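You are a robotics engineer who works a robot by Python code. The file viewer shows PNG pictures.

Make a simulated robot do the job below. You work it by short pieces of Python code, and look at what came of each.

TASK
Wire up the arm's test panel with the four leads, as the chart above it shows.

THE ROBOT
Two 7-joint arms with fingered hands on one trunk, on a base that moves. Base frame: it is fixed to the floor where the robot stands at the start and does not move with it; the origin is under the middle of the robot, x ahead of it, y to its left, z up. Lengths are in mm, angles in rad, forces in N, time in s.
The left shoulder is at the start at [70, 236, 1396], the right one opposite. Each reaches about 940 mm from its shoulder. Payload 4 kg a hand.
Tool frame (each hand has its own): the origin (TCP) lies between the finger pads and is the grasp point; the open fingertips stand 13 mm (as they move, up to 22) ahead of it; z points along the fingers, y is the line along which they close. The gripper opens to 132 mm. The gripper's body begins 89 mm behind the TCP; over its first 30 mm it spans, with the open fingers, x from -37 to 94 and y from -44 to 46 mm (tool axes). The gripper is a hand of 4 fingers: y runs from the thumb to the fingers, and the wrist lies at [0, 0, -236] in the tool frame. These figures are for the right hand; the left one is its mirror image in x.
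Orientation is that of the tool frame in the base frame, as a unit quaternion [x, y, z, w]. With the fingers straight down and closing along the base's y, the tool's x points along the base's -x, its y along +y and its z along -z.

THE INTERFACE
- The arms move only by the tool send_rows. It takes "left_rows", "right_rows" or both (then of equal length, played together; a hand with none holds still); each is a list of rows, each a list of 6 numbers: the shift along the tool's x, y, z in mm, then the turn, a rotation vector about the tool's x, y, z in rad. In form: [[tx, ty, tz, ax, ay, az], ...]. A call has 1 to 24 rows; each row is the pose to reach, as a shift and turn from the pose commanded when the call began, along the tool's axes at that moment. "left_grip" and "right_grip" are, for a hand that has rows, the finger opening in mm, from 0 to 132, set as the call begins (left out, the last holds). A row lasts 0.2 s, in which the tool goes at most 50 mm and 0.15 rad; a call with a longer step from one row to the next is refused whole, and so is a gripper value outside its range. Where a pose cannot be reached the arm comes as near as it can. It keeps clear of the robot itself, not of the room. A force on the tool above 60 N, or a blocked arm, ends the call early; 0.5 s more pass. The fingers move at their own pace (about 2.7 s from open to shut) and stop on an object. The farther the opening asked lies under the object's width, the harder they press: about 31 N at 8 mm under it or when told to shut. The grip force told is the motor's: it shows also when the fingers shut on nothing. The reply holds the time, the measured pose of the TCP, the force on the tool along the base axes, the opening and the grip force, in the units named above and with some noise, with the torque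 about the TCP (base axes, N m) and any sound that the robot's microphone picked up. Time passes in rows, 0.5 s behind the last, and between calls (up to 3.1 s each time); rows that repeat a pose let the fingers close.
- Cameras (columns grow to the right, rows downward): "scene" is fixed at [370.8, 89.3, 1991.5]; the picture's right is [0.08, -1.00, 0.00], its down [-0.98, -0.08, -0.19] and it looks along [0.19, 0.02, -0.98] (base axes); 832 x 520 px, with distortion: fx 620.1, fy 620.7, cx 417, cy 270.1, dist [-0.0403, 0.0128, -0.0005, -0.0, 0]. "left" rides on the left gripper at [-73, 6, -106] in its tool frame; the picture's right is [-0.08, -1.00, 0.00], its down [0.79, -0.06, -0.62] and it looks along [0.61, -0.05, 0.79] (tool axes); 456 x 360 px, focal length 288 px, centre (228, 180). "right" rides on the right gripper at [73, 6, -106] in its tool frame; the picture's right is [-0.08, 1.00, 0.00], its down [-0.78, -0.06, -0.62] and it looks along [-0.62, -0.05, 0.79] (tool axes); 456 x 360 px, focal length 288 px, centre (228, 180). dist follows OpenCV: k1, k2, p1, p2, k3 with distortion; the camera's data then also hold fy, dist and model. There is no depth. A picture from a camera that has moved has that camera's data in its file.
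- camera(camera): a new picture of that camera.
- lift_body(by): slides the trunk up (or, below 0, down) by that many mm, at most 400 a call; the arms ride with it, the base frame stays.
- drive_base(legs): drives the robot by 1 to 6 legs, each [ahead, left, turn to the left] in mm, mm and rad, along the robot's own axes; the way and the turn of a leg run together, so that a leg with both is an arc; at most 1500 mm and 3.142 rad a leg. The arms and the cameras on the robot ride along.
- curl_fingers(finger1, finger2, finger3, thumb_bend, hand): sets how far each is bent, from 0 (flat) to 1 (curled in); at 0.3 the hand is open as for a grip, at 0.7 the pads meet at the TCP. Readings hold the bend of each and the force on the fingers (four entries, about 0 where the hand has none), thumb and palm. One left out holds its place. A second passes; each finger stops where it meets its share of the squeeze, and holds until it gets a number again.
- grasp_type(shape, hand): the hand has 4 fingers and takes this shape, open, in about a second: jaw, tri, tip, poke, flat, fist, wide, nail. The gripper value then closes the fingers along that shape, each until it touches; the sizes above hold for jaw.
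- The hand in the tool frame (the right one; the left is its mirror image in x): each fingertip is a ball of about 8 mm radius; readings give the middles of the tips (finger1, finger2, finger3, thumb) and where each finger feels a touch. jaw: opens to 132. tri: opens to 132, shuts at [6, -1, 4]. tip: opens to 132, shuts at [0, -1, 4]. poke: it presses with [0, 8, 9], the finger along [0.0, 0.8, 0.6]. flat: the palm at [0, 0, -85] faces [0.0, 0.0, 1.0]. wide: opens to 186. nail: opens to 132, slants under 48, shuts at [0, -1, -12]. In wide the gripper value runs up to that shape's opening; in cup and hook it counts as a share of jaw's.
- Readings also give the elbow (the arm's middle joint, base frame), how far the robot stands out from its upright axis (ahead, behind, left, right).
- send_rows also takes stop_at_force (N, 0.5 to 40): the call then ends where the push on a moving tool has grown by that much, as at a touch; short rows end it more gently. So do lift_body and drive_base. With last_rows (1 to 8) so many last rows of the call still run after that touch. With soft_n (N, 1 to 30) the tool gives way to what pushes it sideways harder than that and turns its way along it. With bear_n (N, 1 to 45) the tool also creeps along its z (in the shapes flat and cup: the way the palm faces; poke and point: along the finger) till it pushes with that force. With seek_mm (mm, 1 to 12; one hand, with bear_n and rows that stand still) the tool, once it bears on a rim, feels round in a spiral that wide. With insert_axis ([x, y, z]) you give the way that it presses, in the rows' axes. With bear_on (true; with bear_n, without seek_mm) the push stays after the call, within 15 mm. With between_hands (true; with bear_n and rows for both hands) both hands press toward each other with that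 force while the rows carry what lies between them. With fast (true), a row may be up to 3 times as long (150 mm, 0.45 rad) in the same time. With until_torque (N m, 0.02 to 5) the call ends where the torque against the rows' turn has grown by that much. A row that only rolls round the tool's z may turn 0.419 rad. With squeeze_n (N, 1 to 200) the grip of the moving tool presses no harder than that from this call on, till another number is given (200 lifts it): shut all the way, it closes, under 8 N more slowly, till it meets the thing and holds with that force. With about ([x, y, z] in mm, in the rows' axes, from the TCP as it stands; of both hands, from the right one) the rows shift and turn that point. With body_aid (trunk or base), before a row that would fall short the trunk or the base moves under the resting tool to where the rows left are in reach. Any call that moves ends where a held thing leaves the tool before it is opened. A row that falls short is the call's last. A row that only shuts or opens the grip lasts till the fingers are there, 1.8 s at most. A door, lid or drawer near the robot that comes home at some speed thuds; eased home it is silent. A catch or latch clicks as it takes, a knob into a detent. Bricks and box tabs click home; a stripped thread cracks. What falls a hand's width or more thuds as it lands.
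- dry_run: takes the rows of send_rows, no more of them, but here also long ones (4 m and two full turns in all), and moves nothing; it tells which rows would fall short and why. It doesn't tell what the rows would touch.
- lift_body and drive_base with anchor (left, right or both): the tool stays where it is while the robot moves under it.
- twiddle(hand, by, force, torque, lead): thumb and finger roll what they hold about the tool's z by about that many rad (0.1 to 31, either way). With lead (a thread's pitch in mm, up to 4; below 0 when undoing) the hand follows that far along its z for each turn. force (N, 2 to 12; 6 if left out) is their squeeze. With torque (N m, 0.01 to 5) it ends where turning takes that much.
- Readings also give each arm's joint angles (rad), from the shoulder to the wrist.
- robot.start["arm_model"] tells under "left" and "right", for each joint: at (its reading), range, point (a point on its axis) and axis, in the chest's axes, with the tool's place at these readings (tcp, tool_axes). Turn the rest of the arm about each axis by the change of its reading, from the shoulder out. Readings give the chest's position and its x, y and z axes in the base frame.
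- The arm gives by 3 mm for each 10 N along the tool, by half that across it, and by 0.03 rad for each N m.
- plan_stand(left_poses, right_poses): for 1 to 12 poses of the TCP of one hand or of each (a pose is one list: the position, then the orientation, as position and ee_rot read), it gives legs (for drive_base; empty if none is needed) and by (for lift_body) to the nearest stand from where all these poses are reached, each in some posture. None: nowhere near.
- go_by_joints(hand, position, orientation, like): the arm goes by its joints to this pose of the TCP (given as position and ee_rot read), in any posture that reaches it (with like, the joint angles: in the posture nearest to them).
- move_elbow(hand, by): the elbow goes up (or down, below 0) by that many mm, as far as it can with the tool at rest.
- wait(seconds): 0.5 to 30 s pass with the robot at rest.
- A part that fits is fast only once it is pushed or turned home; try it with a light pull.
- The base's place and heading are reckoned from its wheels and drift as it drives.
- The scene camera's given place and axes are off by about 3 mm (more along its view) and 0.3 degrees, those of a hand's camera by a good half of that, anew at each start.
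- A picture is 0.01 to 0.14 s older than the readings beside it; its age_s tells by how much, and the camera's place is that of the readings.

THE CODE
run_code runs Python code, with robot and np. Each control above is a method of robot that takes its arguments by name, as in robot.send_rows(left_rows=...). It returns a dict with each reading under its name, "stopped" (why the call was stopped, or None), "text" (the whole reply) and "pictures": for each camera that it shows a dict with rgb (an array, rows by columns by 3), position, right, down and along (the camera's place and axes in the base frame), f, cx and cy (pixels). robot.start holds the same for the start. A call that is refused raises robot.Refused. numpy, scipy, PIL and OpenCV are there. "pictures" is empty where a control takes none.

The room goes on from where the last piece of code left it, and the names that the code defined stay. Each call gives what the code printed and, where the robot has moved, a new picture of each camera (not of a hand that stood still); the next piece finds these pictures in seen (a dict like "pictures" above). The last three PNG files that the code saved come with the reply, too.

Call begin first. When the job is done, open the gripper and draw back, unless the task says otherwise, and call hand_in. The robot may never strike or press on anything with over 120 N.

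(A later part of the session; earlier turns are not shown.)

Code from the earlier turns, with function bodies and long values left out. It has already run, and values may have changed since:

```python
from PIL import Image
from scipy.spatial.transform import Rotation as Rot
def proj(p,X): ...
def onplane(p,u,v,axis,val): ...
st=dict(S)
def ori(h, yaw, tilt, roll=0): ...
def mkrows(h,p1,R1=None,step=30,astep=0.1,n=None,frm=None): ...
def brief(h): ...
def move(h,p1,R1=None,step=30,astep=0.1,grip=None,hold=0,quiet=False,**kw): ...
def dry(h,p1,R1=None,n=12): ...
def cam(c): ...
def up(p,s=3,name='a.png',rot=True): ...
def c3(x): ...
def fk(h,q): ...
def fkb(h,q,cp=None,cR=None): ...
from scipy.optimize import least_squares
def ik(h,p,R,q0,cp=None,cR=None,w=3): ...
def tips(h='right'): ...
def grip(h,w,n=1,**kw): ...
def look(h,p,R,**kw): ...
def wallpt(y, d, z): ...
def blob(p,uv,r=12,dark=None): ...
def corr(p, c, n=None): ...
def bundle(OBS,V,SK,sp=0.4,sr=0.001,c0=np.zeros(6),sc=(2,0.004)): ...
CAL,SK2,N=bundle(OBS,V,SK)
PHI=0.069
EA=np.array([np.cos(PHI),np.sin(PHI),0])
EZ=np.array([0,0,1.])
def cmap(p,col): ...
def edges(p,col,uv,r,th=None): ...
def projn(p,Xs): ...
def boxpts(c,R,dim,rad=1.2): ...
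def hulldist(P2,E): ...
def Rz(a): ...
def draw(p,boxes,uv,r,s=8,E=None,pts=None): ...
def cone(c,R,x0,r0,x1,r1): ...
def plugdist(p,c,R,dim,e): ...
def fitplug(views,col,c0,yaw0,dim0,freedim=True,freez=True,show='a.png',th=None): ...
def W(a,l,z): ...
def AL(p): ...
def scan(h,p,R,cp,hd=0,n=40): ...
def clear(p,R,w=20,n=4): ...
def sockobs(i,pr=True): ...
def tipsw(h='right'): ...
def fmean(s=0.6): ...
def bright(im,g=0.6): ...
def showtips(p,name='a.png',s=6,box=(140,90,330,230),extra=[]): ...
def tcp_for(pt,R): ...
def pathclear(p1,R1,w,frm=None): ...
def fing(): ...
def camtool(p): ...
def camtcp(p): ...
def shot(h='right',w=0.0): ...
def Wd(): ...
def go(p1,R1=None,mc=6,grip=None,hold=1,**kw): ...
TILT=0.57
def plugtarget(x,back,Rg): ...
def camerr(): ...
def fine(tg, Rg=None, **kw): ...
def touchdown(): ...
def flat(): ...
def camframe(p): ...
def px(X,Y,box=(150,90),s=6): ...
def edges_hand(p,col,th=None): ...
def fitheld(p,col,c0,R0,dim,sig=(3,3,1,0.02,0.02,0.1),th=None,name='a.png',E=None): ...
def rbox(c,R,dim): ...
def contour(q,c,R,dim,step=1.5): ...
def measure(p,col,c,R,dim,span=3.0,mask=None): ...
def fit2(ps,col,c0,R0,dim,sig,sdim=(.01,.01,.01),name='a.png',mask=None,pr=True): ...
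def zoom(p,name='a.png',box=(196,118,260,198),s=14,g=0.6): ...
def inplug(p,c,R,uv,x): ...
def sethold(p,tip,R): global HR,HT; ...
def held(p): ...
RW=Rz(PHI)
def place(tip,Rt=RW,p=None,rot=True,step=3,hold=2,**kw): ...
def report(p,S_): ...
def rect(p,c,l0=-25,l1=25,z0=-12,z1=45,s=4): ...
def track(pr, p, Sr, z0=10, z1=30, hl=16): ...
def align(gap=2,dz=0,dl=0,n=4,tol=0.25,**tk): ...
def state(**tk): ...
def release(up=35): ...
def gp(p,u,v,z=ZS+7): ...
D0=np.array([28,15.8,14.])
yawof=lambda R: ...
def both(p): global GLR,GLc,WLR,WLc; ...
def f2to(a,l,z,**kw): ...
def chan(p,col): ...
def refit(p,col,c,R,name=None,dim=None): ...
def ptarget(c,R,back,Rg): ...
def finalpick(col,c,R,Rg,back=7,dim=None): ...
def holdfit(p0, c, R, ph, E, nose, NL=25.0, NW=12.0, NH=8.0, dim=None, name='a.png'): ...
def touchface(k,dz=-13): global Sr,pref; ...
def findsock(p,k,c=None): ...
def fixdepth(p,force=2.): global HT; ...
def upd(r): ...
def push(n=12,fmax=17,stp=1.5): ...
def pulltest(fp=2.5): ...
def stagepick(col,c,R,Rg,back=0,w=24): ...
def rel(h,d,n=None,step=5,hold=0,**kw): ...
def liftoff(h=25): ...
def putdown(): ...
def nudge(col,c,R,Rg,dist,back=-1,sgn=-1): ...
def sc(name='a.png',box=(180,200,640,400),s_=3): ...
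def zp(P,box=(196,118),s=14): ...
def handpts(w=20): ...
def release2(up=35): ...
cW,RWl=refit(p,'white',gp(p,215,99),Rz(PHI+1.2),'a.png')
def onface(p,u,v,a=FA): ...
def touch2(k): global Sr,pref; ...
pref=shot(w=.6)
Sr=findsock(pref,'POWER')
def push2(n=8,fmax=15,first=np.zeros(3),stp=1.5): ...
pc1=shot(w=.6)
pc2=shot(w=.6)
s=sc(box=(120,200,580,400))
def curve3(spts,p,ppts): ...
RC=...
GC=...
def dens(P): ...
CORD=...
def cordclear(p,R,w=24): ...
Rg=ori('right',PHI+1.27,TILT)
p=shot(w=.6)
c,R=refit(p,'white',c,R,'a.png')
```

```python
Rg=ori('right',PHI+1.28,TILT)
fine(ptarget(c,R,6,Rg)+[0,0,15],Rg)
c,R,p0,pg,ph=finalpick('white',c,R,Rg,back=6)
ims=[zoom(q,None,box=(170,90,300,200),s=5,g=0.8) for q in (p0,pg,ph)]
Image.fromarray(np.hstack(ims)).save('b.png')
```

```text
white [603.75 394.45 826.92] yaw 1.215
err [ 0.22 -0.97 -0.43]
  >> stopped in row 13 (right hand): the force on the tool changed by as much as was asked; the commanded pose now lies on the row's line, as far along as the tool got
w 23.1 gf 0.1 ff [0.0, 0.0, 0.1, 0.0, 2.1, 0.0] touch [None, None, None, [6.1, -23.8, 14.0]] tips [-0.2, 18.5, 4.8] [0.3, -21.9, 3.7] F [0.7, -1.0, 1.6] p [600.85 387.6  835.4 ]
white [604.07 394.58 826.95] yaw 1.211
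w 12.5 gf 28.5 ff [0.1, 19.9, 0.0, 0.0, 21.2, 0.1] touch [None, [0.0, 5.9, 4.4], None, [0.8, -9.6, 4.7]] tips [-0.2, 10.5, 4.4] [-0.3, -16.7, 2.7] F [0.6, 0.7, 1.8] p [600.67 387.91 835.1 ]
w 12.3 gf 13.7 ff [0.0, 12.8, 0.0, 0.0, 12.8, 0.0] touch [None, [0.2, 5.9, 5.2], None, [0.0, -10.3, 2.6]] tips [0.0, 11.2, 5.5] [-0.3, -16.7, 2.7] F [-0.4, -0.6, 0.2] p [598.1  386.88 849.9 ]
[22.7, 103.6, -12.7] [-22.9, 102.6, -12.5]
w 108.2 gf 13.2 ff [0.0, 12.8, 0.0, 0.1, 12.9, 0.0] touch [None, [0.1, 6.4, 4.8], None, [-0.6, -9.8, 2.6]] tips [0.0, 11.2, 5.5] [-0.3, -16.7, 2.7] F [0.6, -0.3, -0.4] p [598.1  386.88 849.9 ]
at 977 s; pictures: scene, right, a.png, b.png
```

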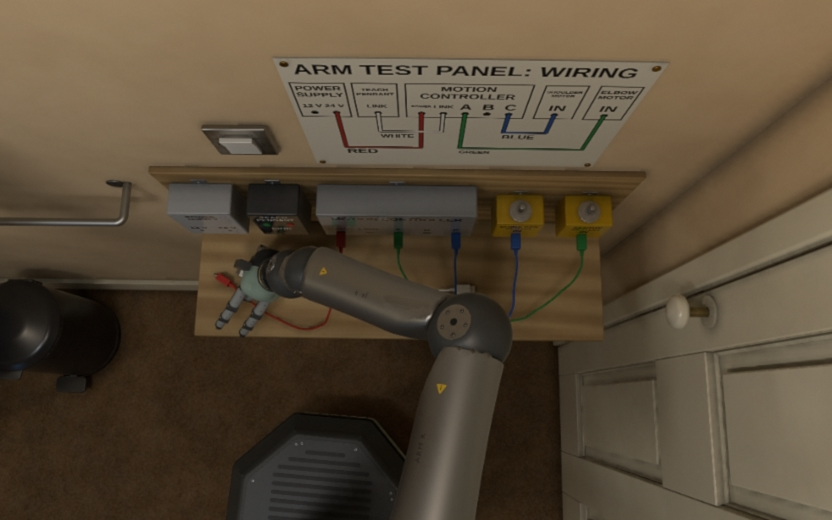

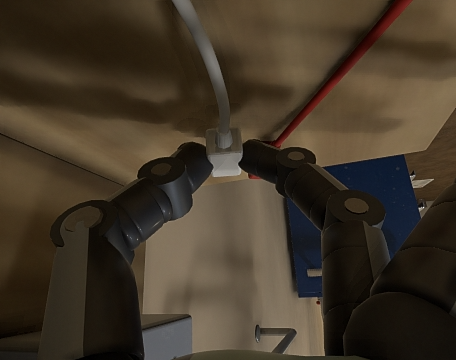

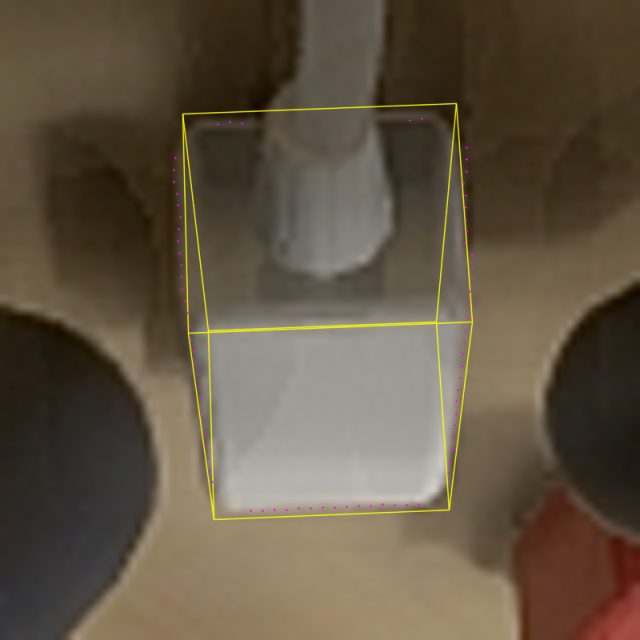

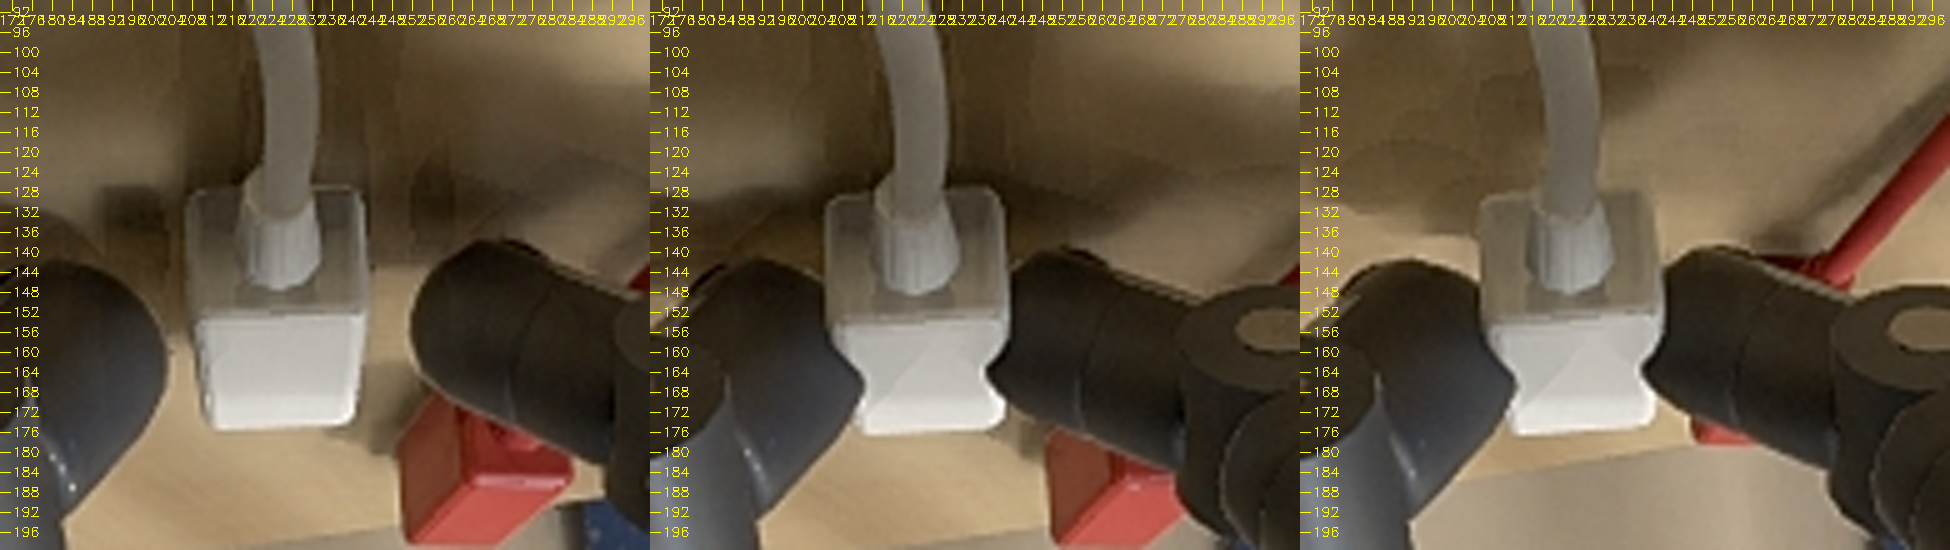

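```python
go(W(580,400,890),ori('right',PHI+1.3,TILT),step=8,stop_at_force=4)
go(W(555,500,900),ori('right',PHI+1.4,TILT),step=8,stop_at_force=4);fing()
upd(robot.move_elbow(hand='right',by=-90));print(st['right_elbow'])
s=sc(box=(120,200,580,400))
```

```text
at [582.61 400.69 889.2 ] err [ 2.61  0.69 -0.8 ] aerr 0.007 F [ 0.1 -0.3 -0.7] gf 12.9 clr (17.2, 'thk3', 'pend') J [ 1.6  0.3 -2.   1.7 -0.5 -0.1 -0. ]
at [552.77 501.18 899.7 ] err [-2.23  1.18 -0.3 ] aerr 0.003 F [-0.2 -1.3  0.3] gf 12.8 clr (20.1, 'thk2', 'ps') J [ 1.6  0.  -2.   1.5 -0.6 -0.   0. ]
w 108.2 gf 12.8 ff [0.1, 12.9, 0.1, 0.0, 12.9, 0.1] touch [None, [0.2, 6.0, 4.7], None, [0.2, -9.4, 3.5]] tips [0.0, 11.2, 5.5] [-0.3, -16.7, 2.7] F [-0.2, -1.3, 0.3] p [552.77 501.18 899.7 ]
[437.6, 92.0, 1193.1]
at 986 s; pictures: scene, right, a.png
```

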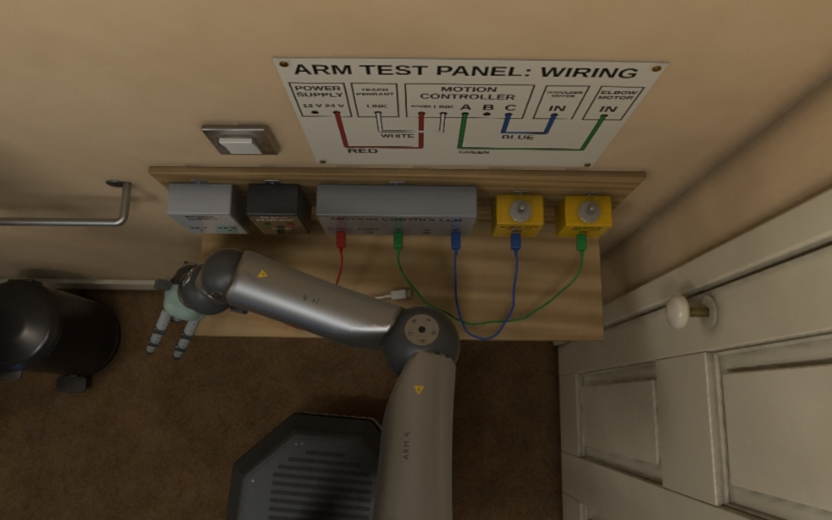

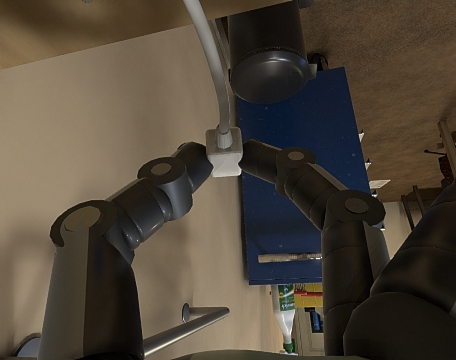

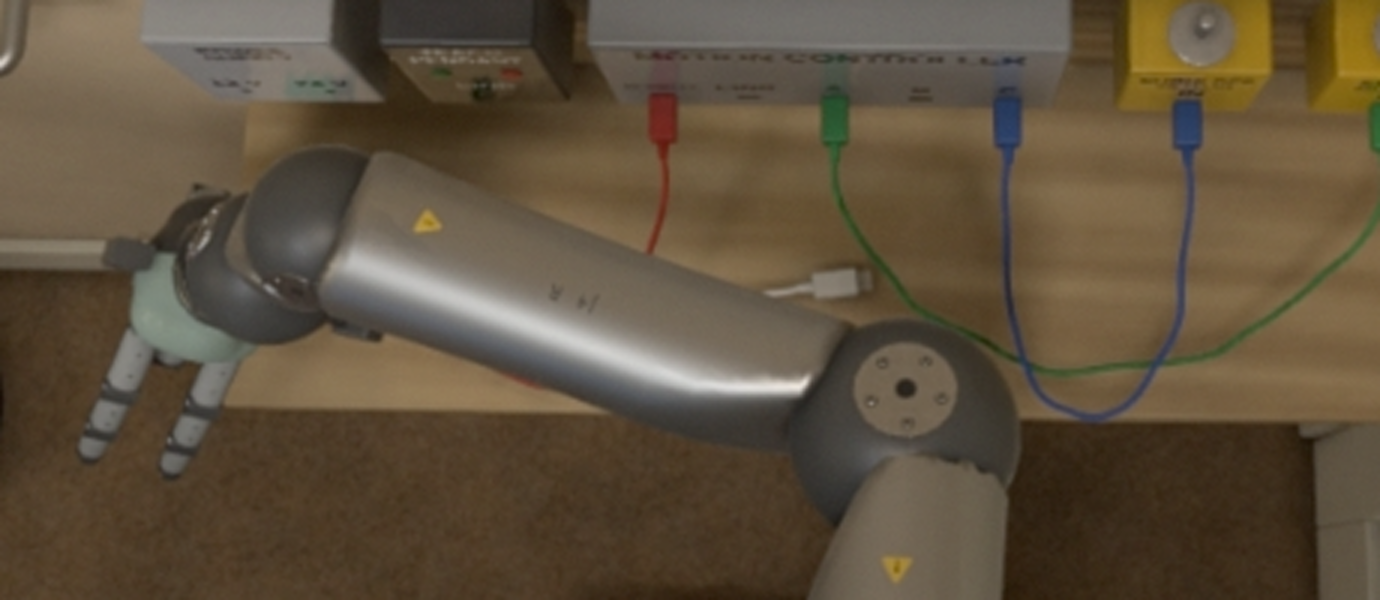

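```python
go(W(515,520,900),ori('right',PHI+1.45,TILT),step=8,stop_at_force=4)
s=sc('b.png',box=(120,200,580,400))
go(W(540,480,960),ori('right',PHI+0.9,TILT),step=10,stop_at_force=4)
go(W(560,410,990),ori('right',PHI+0.4,TILT),step=10,stop_at_force=4)
s=sc('c.png',box=(120,200,580,400))
go(W(580,340,975),ori('right',PHI+0.1,TILT),step=10,stop_at_force=4);fing()
s=sc(box=(120,200,580,400))
```

```text
at [514.71 519.05 900.7 ] err [-0.29 -0.95  0.7 ] aerr 0.004 F [-0.1 -0.1 -0.1] gf 12.4 clr (42.3, 'thk', 'rail') J [ 1.2  0.1 -1.6  1.6 -0.9 -0.3 -0.2]
at [541.69 478.59 959.  ] err [ 1.69 -1.41 -1.  ] aerr 0.007 F [ 0.2  0.3 -1.3] gf 12.6 clr (54.6, 'thk2', 'rail') J [ 1.3  0.1 -1.5  1.8 -1.2 -0.6  0.5]
at [558.98 411.14 990.8 ] err [-1.02  1.14  0.8 ] aerr 0.005 F [ 0.2  0.  -0.2] gf 12.9 clr (77.6, 'th', 'rail') J [ 1.5  0.1 -1.6  1.9 -1.4 -0.6  1.3]
at [579.52 338.55 974.6 ] err [-0.48 -1.45 -0.4 ] aerr 0.003 F [0.4 0.1 0.2] gf 12.7 clr (64.8, 'th', 'btn2') J [ 1.7  0.1 -1.9  1.9 -1.3 -0.5  1.6]
w 108.2 gf 12.7 ff [0.0, 12.5, 0.1, 0.0, 12.5, 0.0] touch [None, [-1.0, 5.7, 4.4], None, [-0.2, -10.2, 3.6]] tips [0.0, 11.2, 5.5] [-0.3, -16.7, 2.7] F [0.4, 0.1, 0.2] p [579.52 338.55 974.6 ]
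at 1000 s; pictures: scene, right, b.png, c.png, a.png
```

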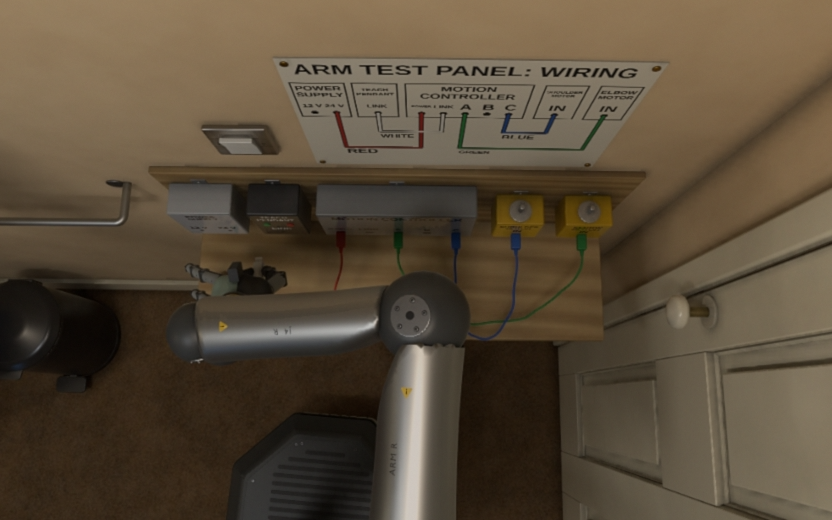

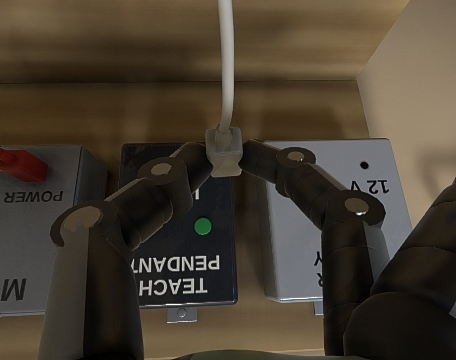

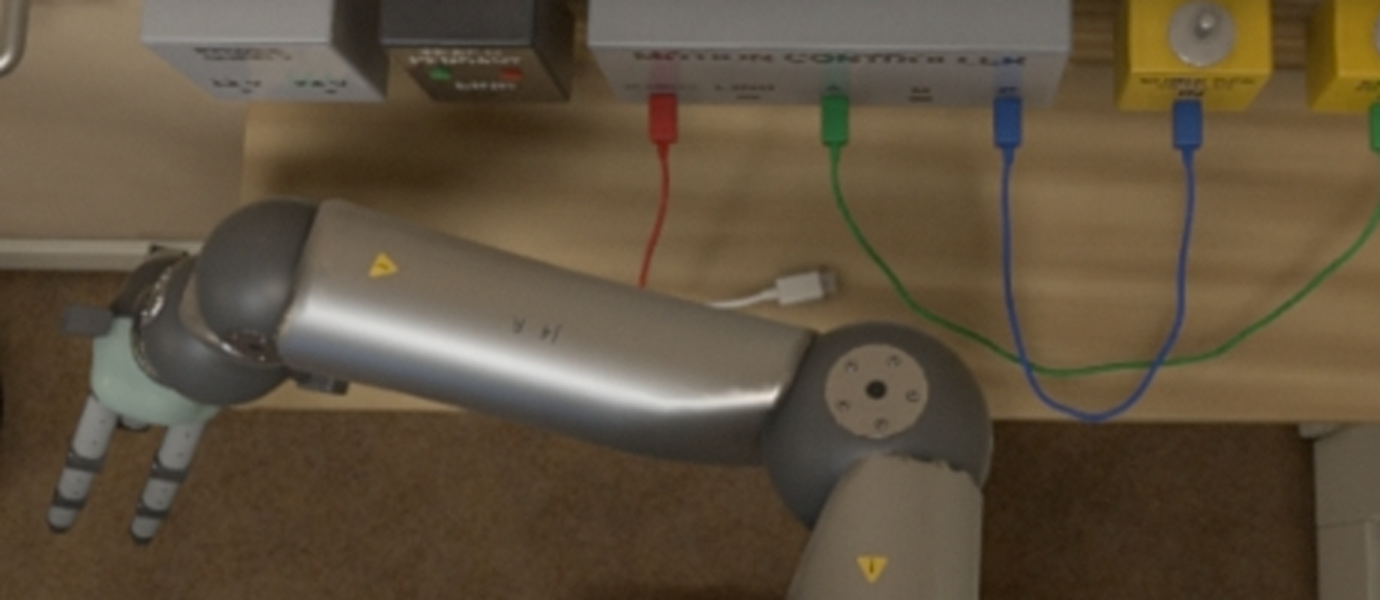

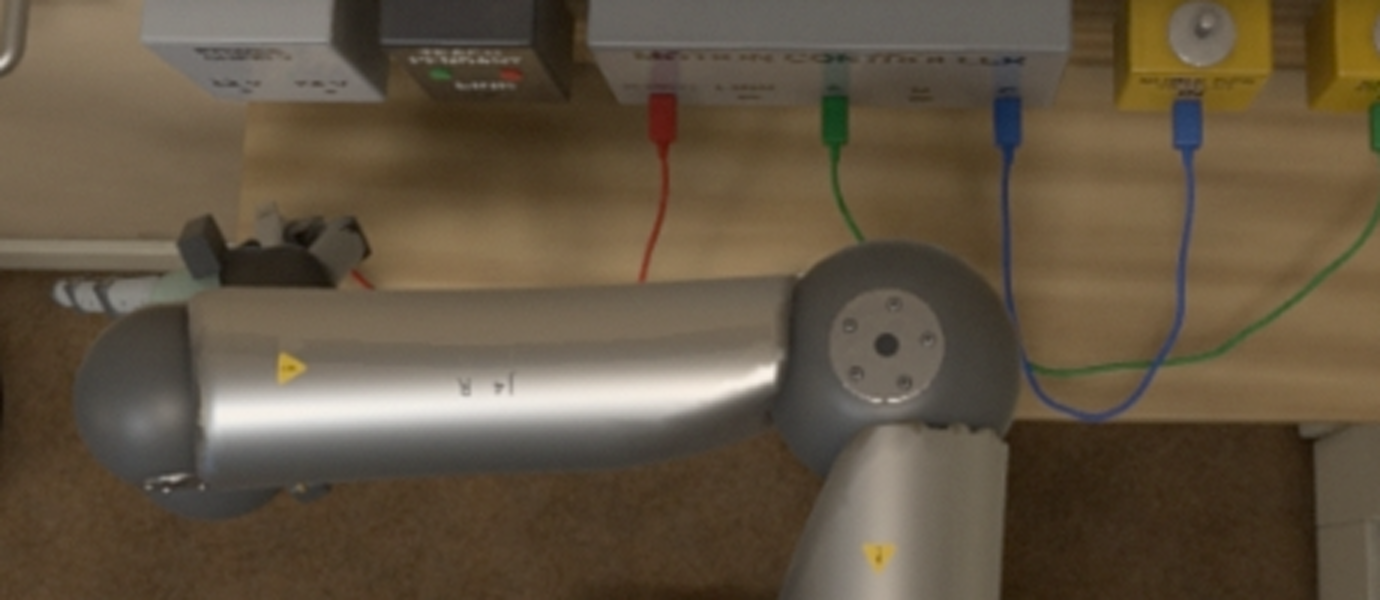

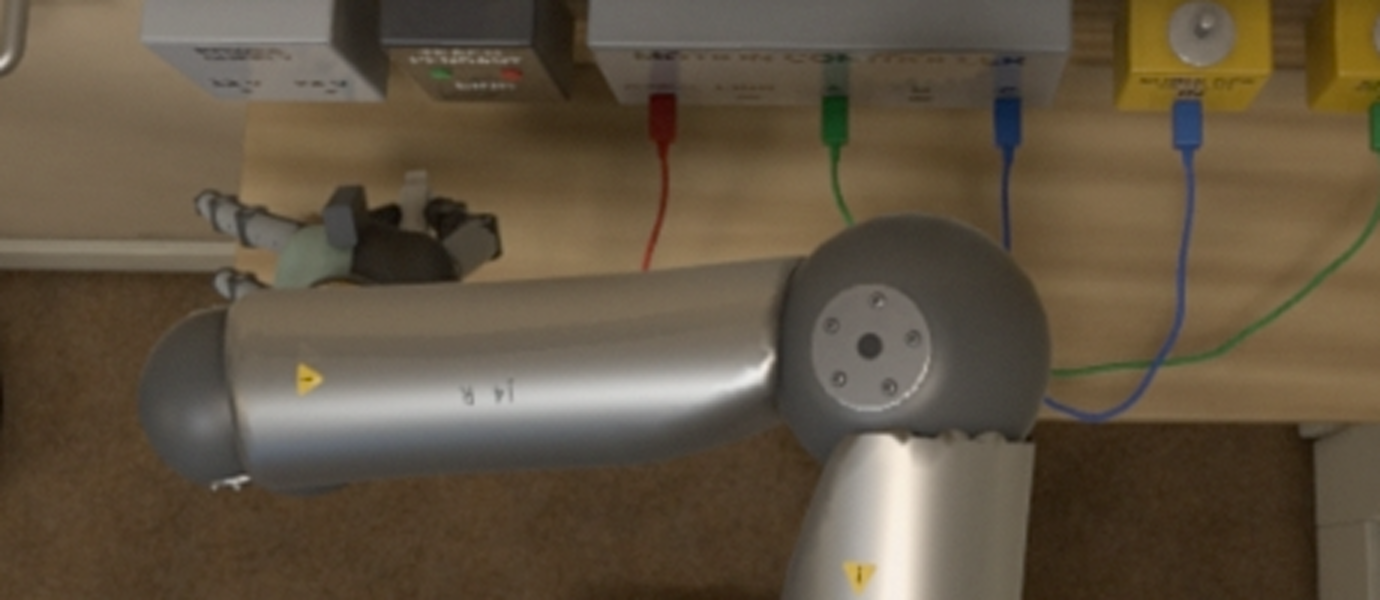

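```python
go(W(605,304,945),ori('right',PHI+0.06,TILT),step=8,hold=2)
e0=st['right_elbow'][2];upd(robot.move_elbow(hand='right',by=-170));print(st['right_elbow']);s=sc(box=(120,200,580,400))
upd(robot.move_elbow(hand='right',by=e0-st['right_elbow'][2]));print(st['right_elbow']);fing()
ph=shot(w=.6);zoom(ph,'b.png',g=0.75);
```

```text
at [605.08 303.71 944.2 ] err [ 0.08 -0.29 -0.8 ] aerr 0.007 F [ 0.2  0.5 -0.5] gf 12.8 clr (39.5, 'sp', 'ps') J [ 1.7  0.2 -2.   1.9 -1.1 -0.6  1.6]
  >> right hand out of reach, approached as far as the arm can: row 1
[441.4, 40.7, 1233.3]
[449.6, 66.4, 1327.7]
w 108.2 gf 11.6 ff [0.1, 11.8, 0.0, 0.0, 11.6, 0.0] touch [None, [-0.8, 6.3, 4.7], None, [-0.5, -9.8, 2.8]] tips [0.0, 11.2, 5.5] [-0.3, -16.7, 2.7] F [1.0, 0.4, -0.9] p [606.37 305.02 944.9 ]
at 1005 s; pictures: scene, right, a.png, b.png
```

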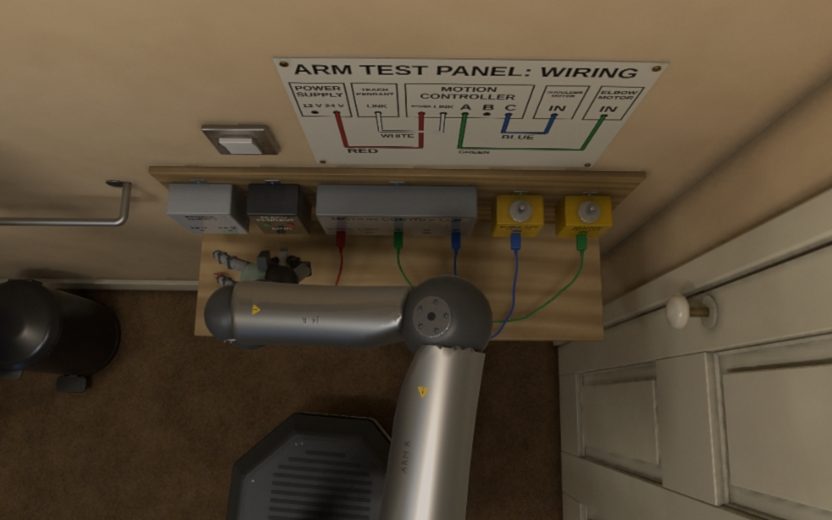

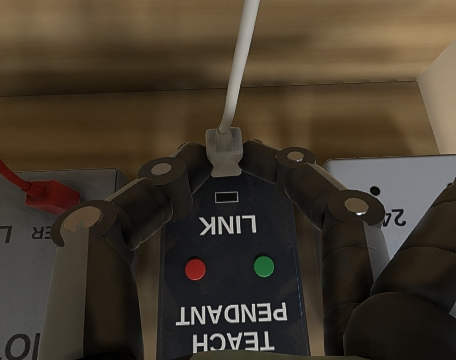

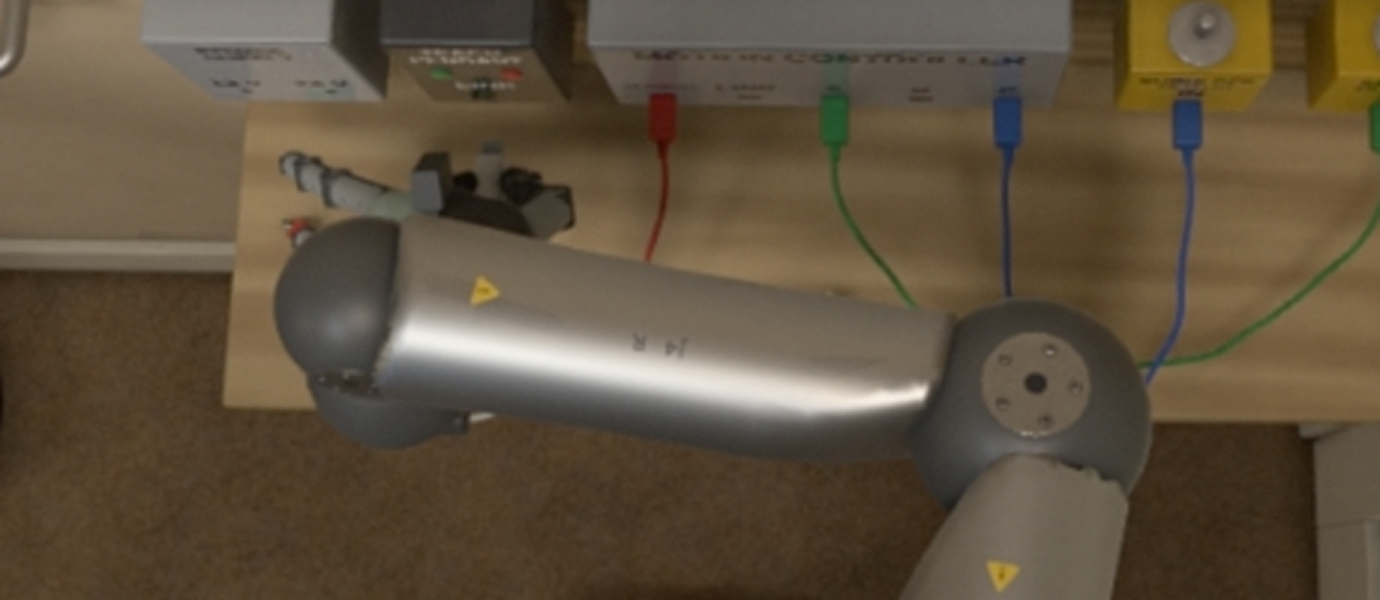

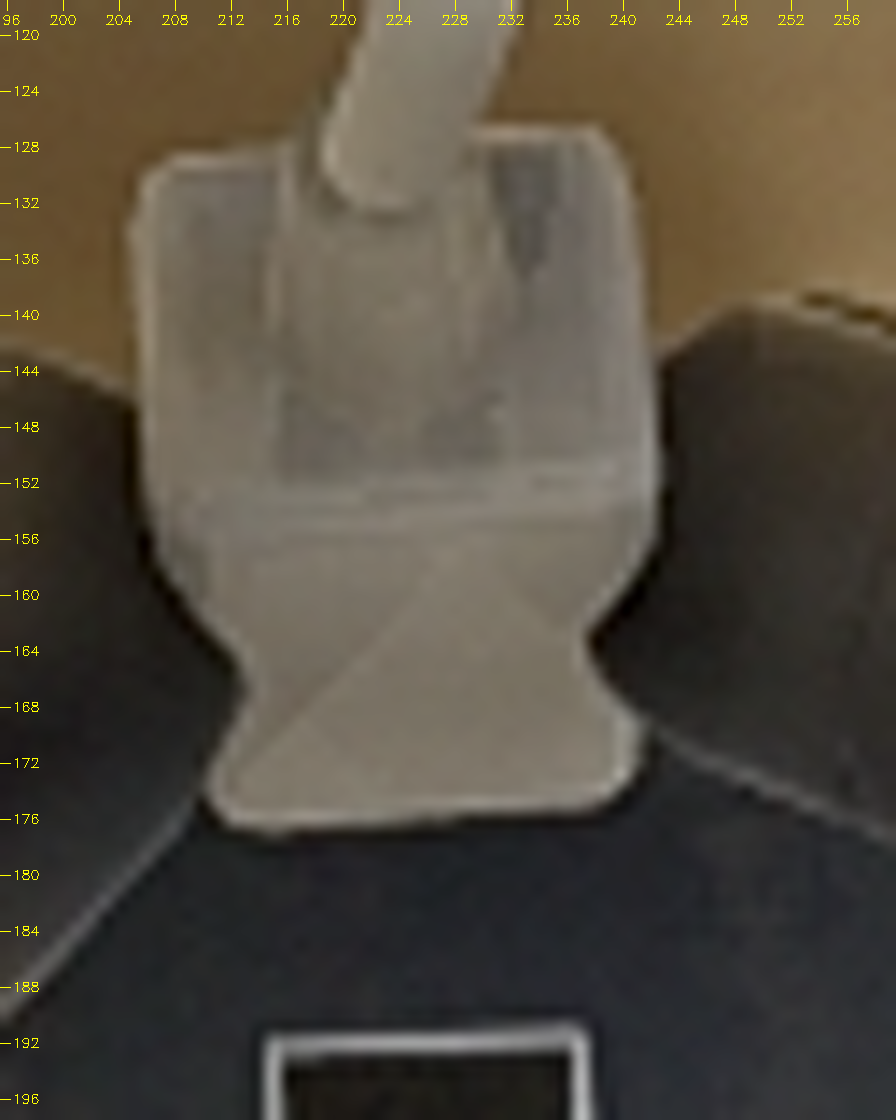

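```python
E=zp([(131,220),(137,320),(141,420),(633,190),(645,280),(653,345),(190,154),(255,150),(510,128),(570,126),(270,833),(420,824),(560,812),(204,780),(641,745)])
holdfit(p0,c,R,ph,E,None,NL=22.3,NW=12,NH=4.5)
touchface('pend',dz=-10);fing()
```

```text
shift [-0.64 -0.58  0.57] rot [-32.76 -25.7   26.1 ] dim [28.   16.45 14.08] res [ 0.3  0.2  0.5 -0.2  0.4  0.7 -0.  -0.2  0.4 -0.2 -0.2  0.4  0.1 -0.5 -0.5]
tip in tool [-20.95  -2.98  22.41] plug rot in world [-31.53 -27.98  11.04]
pend [661.   303.24 945.44] size 13.25 5.75 area 69.296875
tip-socket (a,l,z) [-25.21   0.38  -8.08] rot mrad [-31.53 -27.98  11.04] F [-0.3, -0.2, -0.5]
pend [661.   304.13 945.78] size 13.375 5.75 area 70.5625
tip-socket (a,l,z) [ -9.96  -0.57 -10.03] rot mrad [-3.14 -3.    0.31] F [-0.1, 0.4, -0.9]
  >> stopped in row 16 (right hand): the force on the tool changed by as much as was asked; the commanded pose now lies on the row's line, as far along as the tool got
tip-socket (a,l,z) [  1.46   0.37 -10.51] rot mrad [5.38 5.75 0.62] F [-1.0, -0.5, -0.7]
tip-socket (a,l,z) [  1.71   0.37 -10.22] rot mrad [5.42 6.44 0.7 ] F [-3.1, -0.5, -0.3]
pend [661.   303.85 945.4 ] size 13.25 5.875 area 71.796875
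tip-socket (a,l,z) [ 1.71  0.65 -9.84] rot mrad [5.42 6.44 0.7 ] F [-3.1, -0.5, -0.3]
w 108.2 gf 12.3 ff [0.1, 12.0, 0.1, 0.1, 12.0, 0.0] touch [None, [-0.3, 7.0, 5.1], None, [0.2, -8.9, 3.1]] tips [0.0, 11.2, 5.5] [-0.3, -16.7, 2.7] F [-3.1, -0.5, -0.3] p [632.71 306.11 943.4 ]
at 1014 s; pictures: scene, right, a.png, b.png
```

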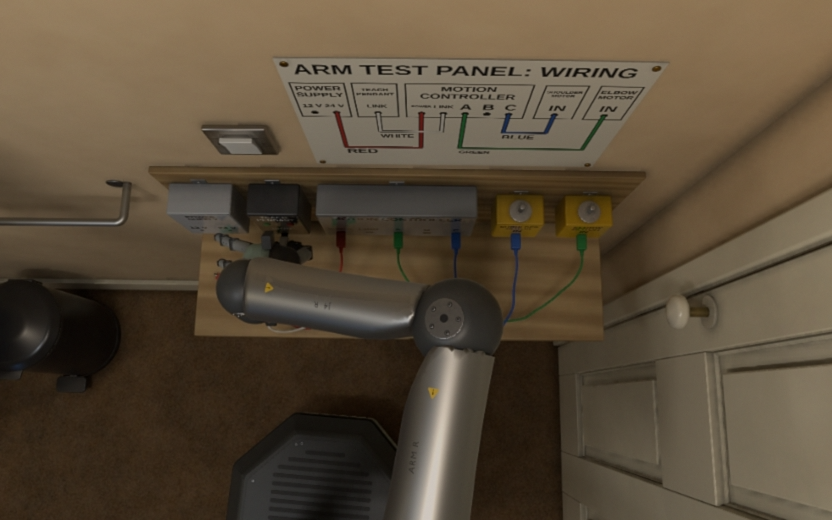

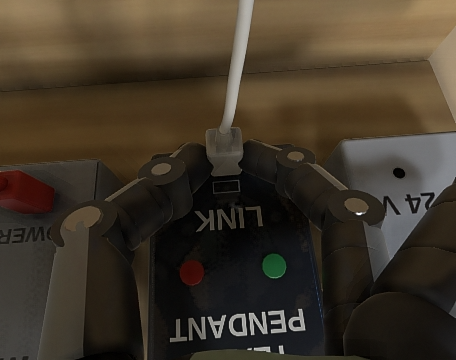

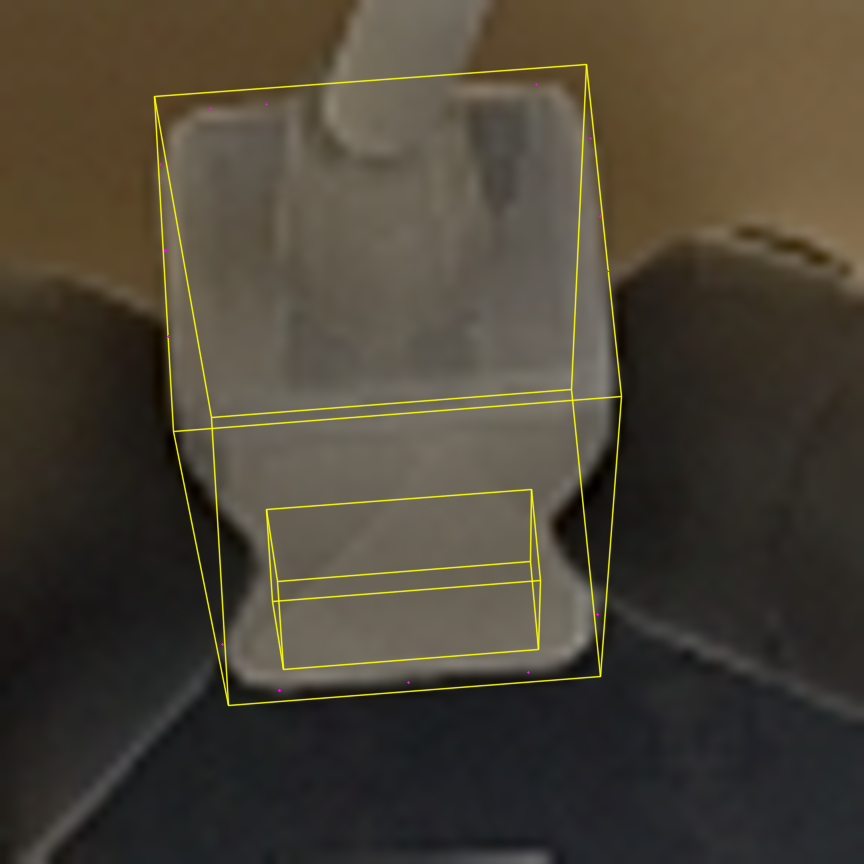

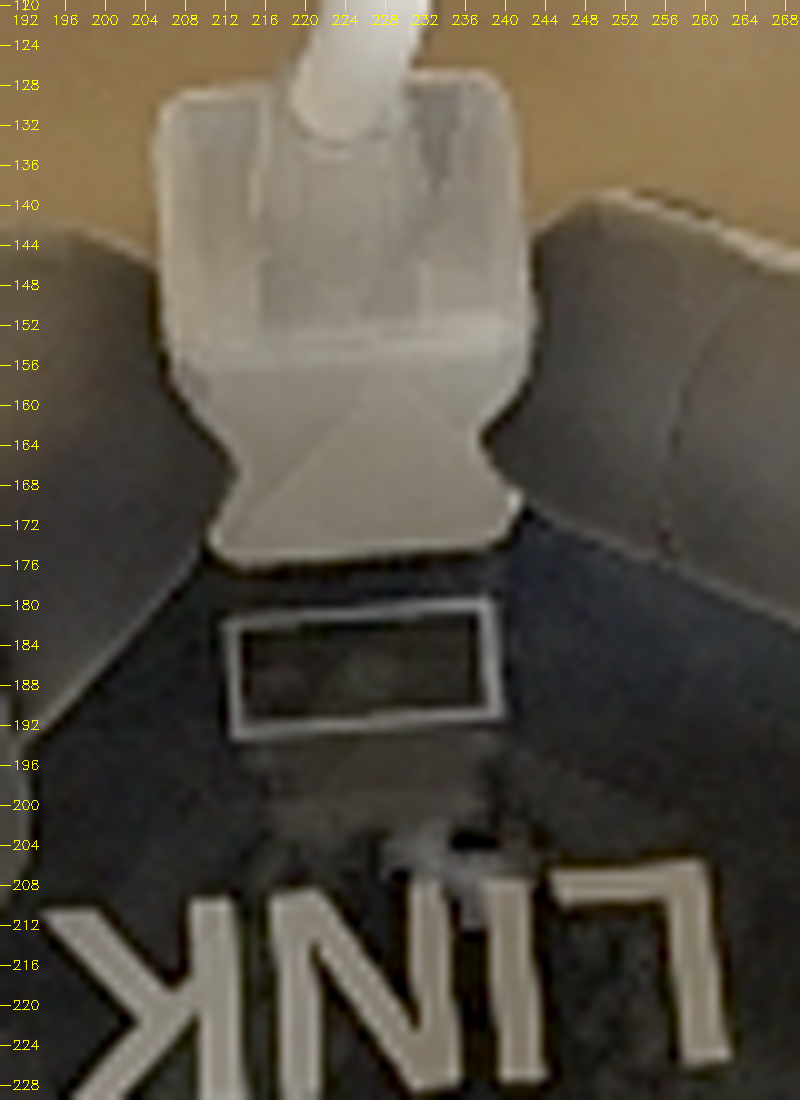

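```python
def holdfit2(p0,c,R,ph,E,NL,NW,NH,bloom=0.3,sig=(3,3,1.2,.06,.008,.12,.2,.2),name='a.png'):
    q0,o0,R0=camframe(p0);q,o,Rc=camframe(ph);c1=o+Rc@R0.T@(c-o0);R1=Rc@R0.T@R;E=np.array(E,float);sig=np.array(sig)
    def un(x):return c1+R1@x[:3],R1@Rot.from_rotvec(x[3:6]).as_matrix(),D0+[0,x[6],x[7]]
    def f(x):
        cc,RR,d=un(x);return np.r_[(hulldist(projn(q,rbox(cc,RR,d)),E)-bloom)/0.3,x/sig]
    s_=least_squares(f,np.zeros(8),x_scale=sig);cc,RR,d=un(s_.x)
    print('shift',s_.x[:3],'rot',s_.x[3:6]*1000,'dim',d,'res',s_.fun[:-8].round(1))
    sethold(ph,cc+RR@[NL,0,0],RR);t,Rt=ph['tcp'];print('tip in tool',Rt.T@(cc+RR@[NL,0,0]-t),'plug rot in world',Rot.from_matrix(RW.T@RR).as_rotvec()*1000)
phw,Ew=ph,E
holdfit2(p0,c,R,ph,E,22.3,12,4.5);report(pref,Sr)
rel('right',-4*EA,step=2);p=shot(w=.6);zoom(p,'b.png',g=0.75);fing()
```

```text
shift [-2.05 -0.6   1.24] rot [-32.86   0.27  25.97] dim [28.   15.98 13.99] res [ 0.2  0.1  0.6 -0.2  0.4  0.7 -0.  -0.3  0.4 -0.2 -0.3  0.3  0.1 -0.3 -0.3]
tip in tool [-19.82  -2.91  21.58] plug rot in world [-31.43  -2.01  10.93]
tip-socket (a,l,z) [ 0.31  0.65 -9.71] rot mrad [ 5.65 32.41  1.06] F [-3.1, -0.5, -0.3]
w 108.2 gf 11.6 ff [0.0, 12.0, 0.0, 0.0, 11.9, 0.1] touch [None, [-0.1, 6.7, 5.6], None, [0.1, -8.4, 2.7]] tips [0.0, 11.2, 5.5] [-0.3, -16.7, 2.7] F [0.6, -0.7, -0.3] p [630.69 305.84 944.3 ]
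at 1015 s; pictures: scene, right, b.png
```

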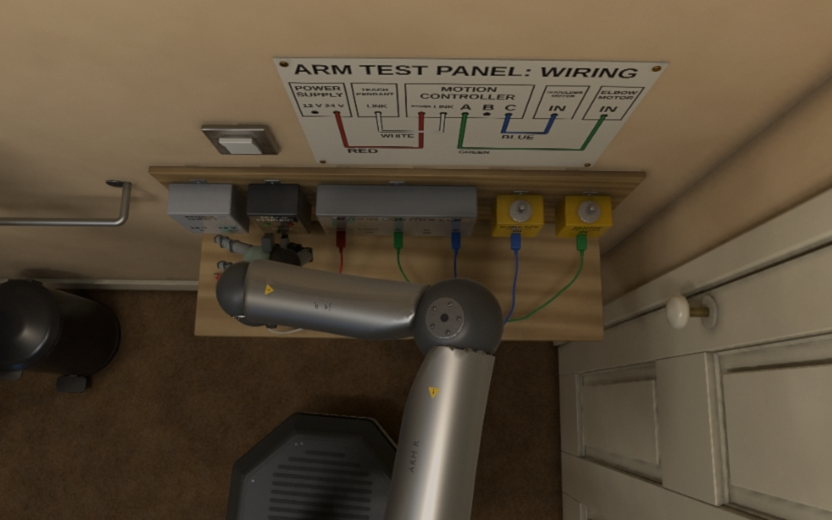

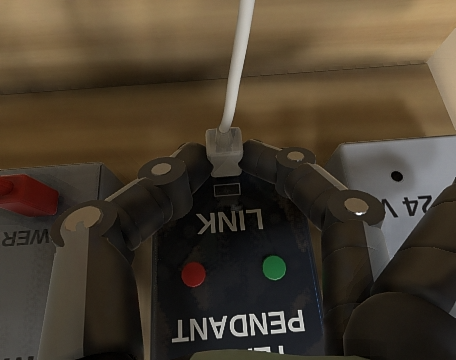

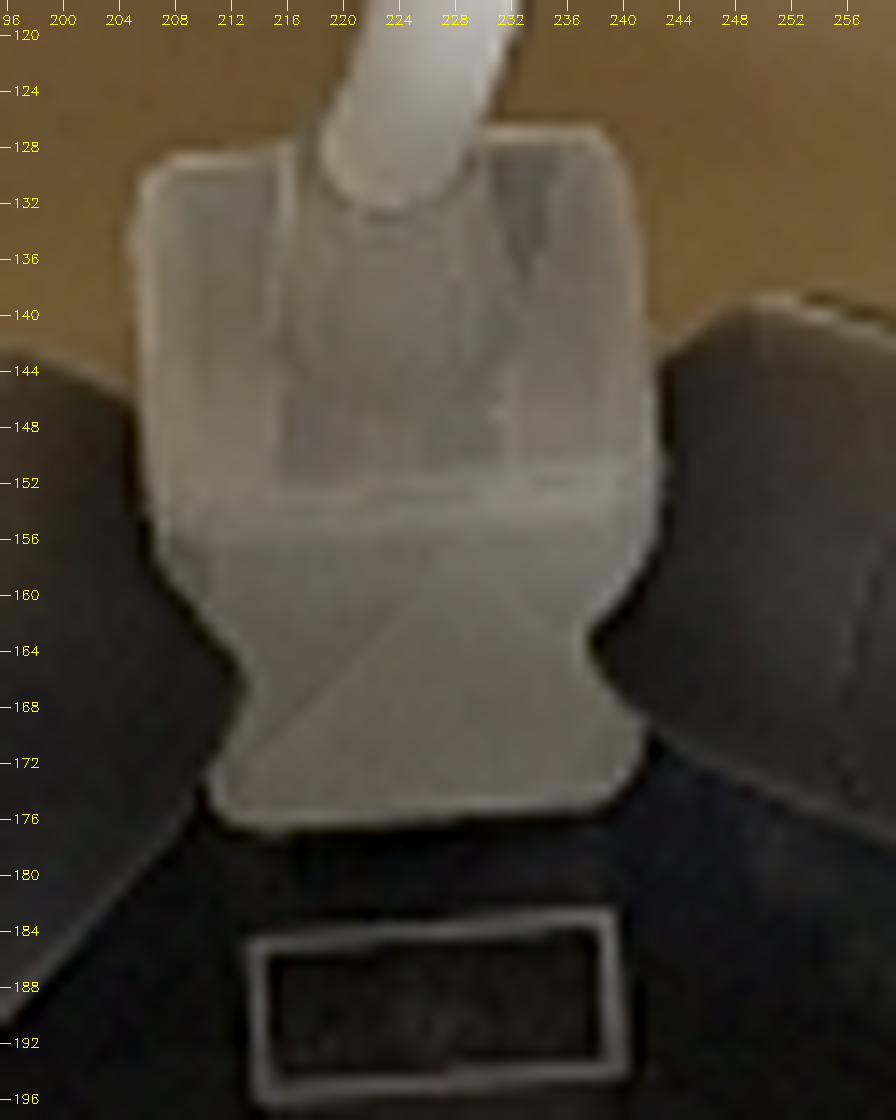

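```python
p=shot();Sx=findsock(p,'pend');place(Sx-3*EA-9*EZ,p=p)
pref=shot(w=.6);Sr=findsock(pref,'pend');report(pref,Sr)
rel('right',[0,0,Sr[2]-held(pref)[0][2]],step=3,hold=1)
TK=dict(z0=9,z1=24,hl=18)
p,S_=align(gap=2,dz=-0.15,tol=0.3,n=6,**TK);zoom(p,'a.png',box=(190,120,270,230),s=8)
rel('right',5*EA,step=0.5,stop_at_force=3);p=state(**TK);zoom(p,'b.png',box=(190,120,270,230),s=8);fing()
```

```text
pend [661.   302.62 946.17] size 13.25 5.625 area 69.375
pend [661.   303.32 945.12] size 13.375 5.875 area 70.625
tip-socket (a,l,z) [-4.16 -0.04 -7.85] rot mrad [-4.18 -0.82  1.21] F [-0.5, 0.7, 0.1]
0.95 tip-socket (a,l,z) [-3.12  0.59 -0.75] rot mrad [-4.69 -0.84  2.13] F [-0.3, -0.9, 0.3]
0.95 tip-socket (a,l,z) [-3.21 -0.51 -0.61] rot mrad [-4.96 -0.21  0.39] F [0.3, 0.0, -0.7]
0.93 tip-socket (a,l,z) [-0.41  0.46  0.28] rot mrad [-2.88 -1.21  2.17] F [-0.6, -0.3, -0.7]
0.94 tip-socket (a,l,z) [-2.43 -0.66 -0.6 ] rot mrad [-4.55  0.77  1.04] F [-0.8, 0.0, -0.2]
0.91 tip-socket (a,l,z) [-1.31  0.27  0.22] rot mrad [-4.52 -1.55  0.57] F [-0.8, -0.1, -0.4]
0.92 tip-socket (a,l,z) [-2.03  0.16  0.24] rot mrad [-4.66 -1.21  1.99] F [0.3, 1.0, -0.5]
0.93 tip-socket (a,l,z) [-2.75  0.   -0.49] rot mrad [-6.17  1.6   0.12] F [-0.4, -0.3, -0.4]
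0.92 tip-socket (a,l,z) [ 1.82 -0.34  0.4 ] rot mrad [-4.17 -0.09  1.09] F [-1.9, 0.8, 0.0]
w 108.2 gf 12.7 ff [0.0, 12.2, 0.0, 0.1, 12.0, 0.1] touch [None, [0.1, 6.6, 5.1], None, [0.1, -9.5, 3.3]] tips [0.0, 11.2, 5.5] [-0.3, -16.7, 2.7] F [-1.9, 0.8, 0.0] p [633.92 304.72 952.  ]
at 1027 s; pictures: scene, right, a.png, b.png
```

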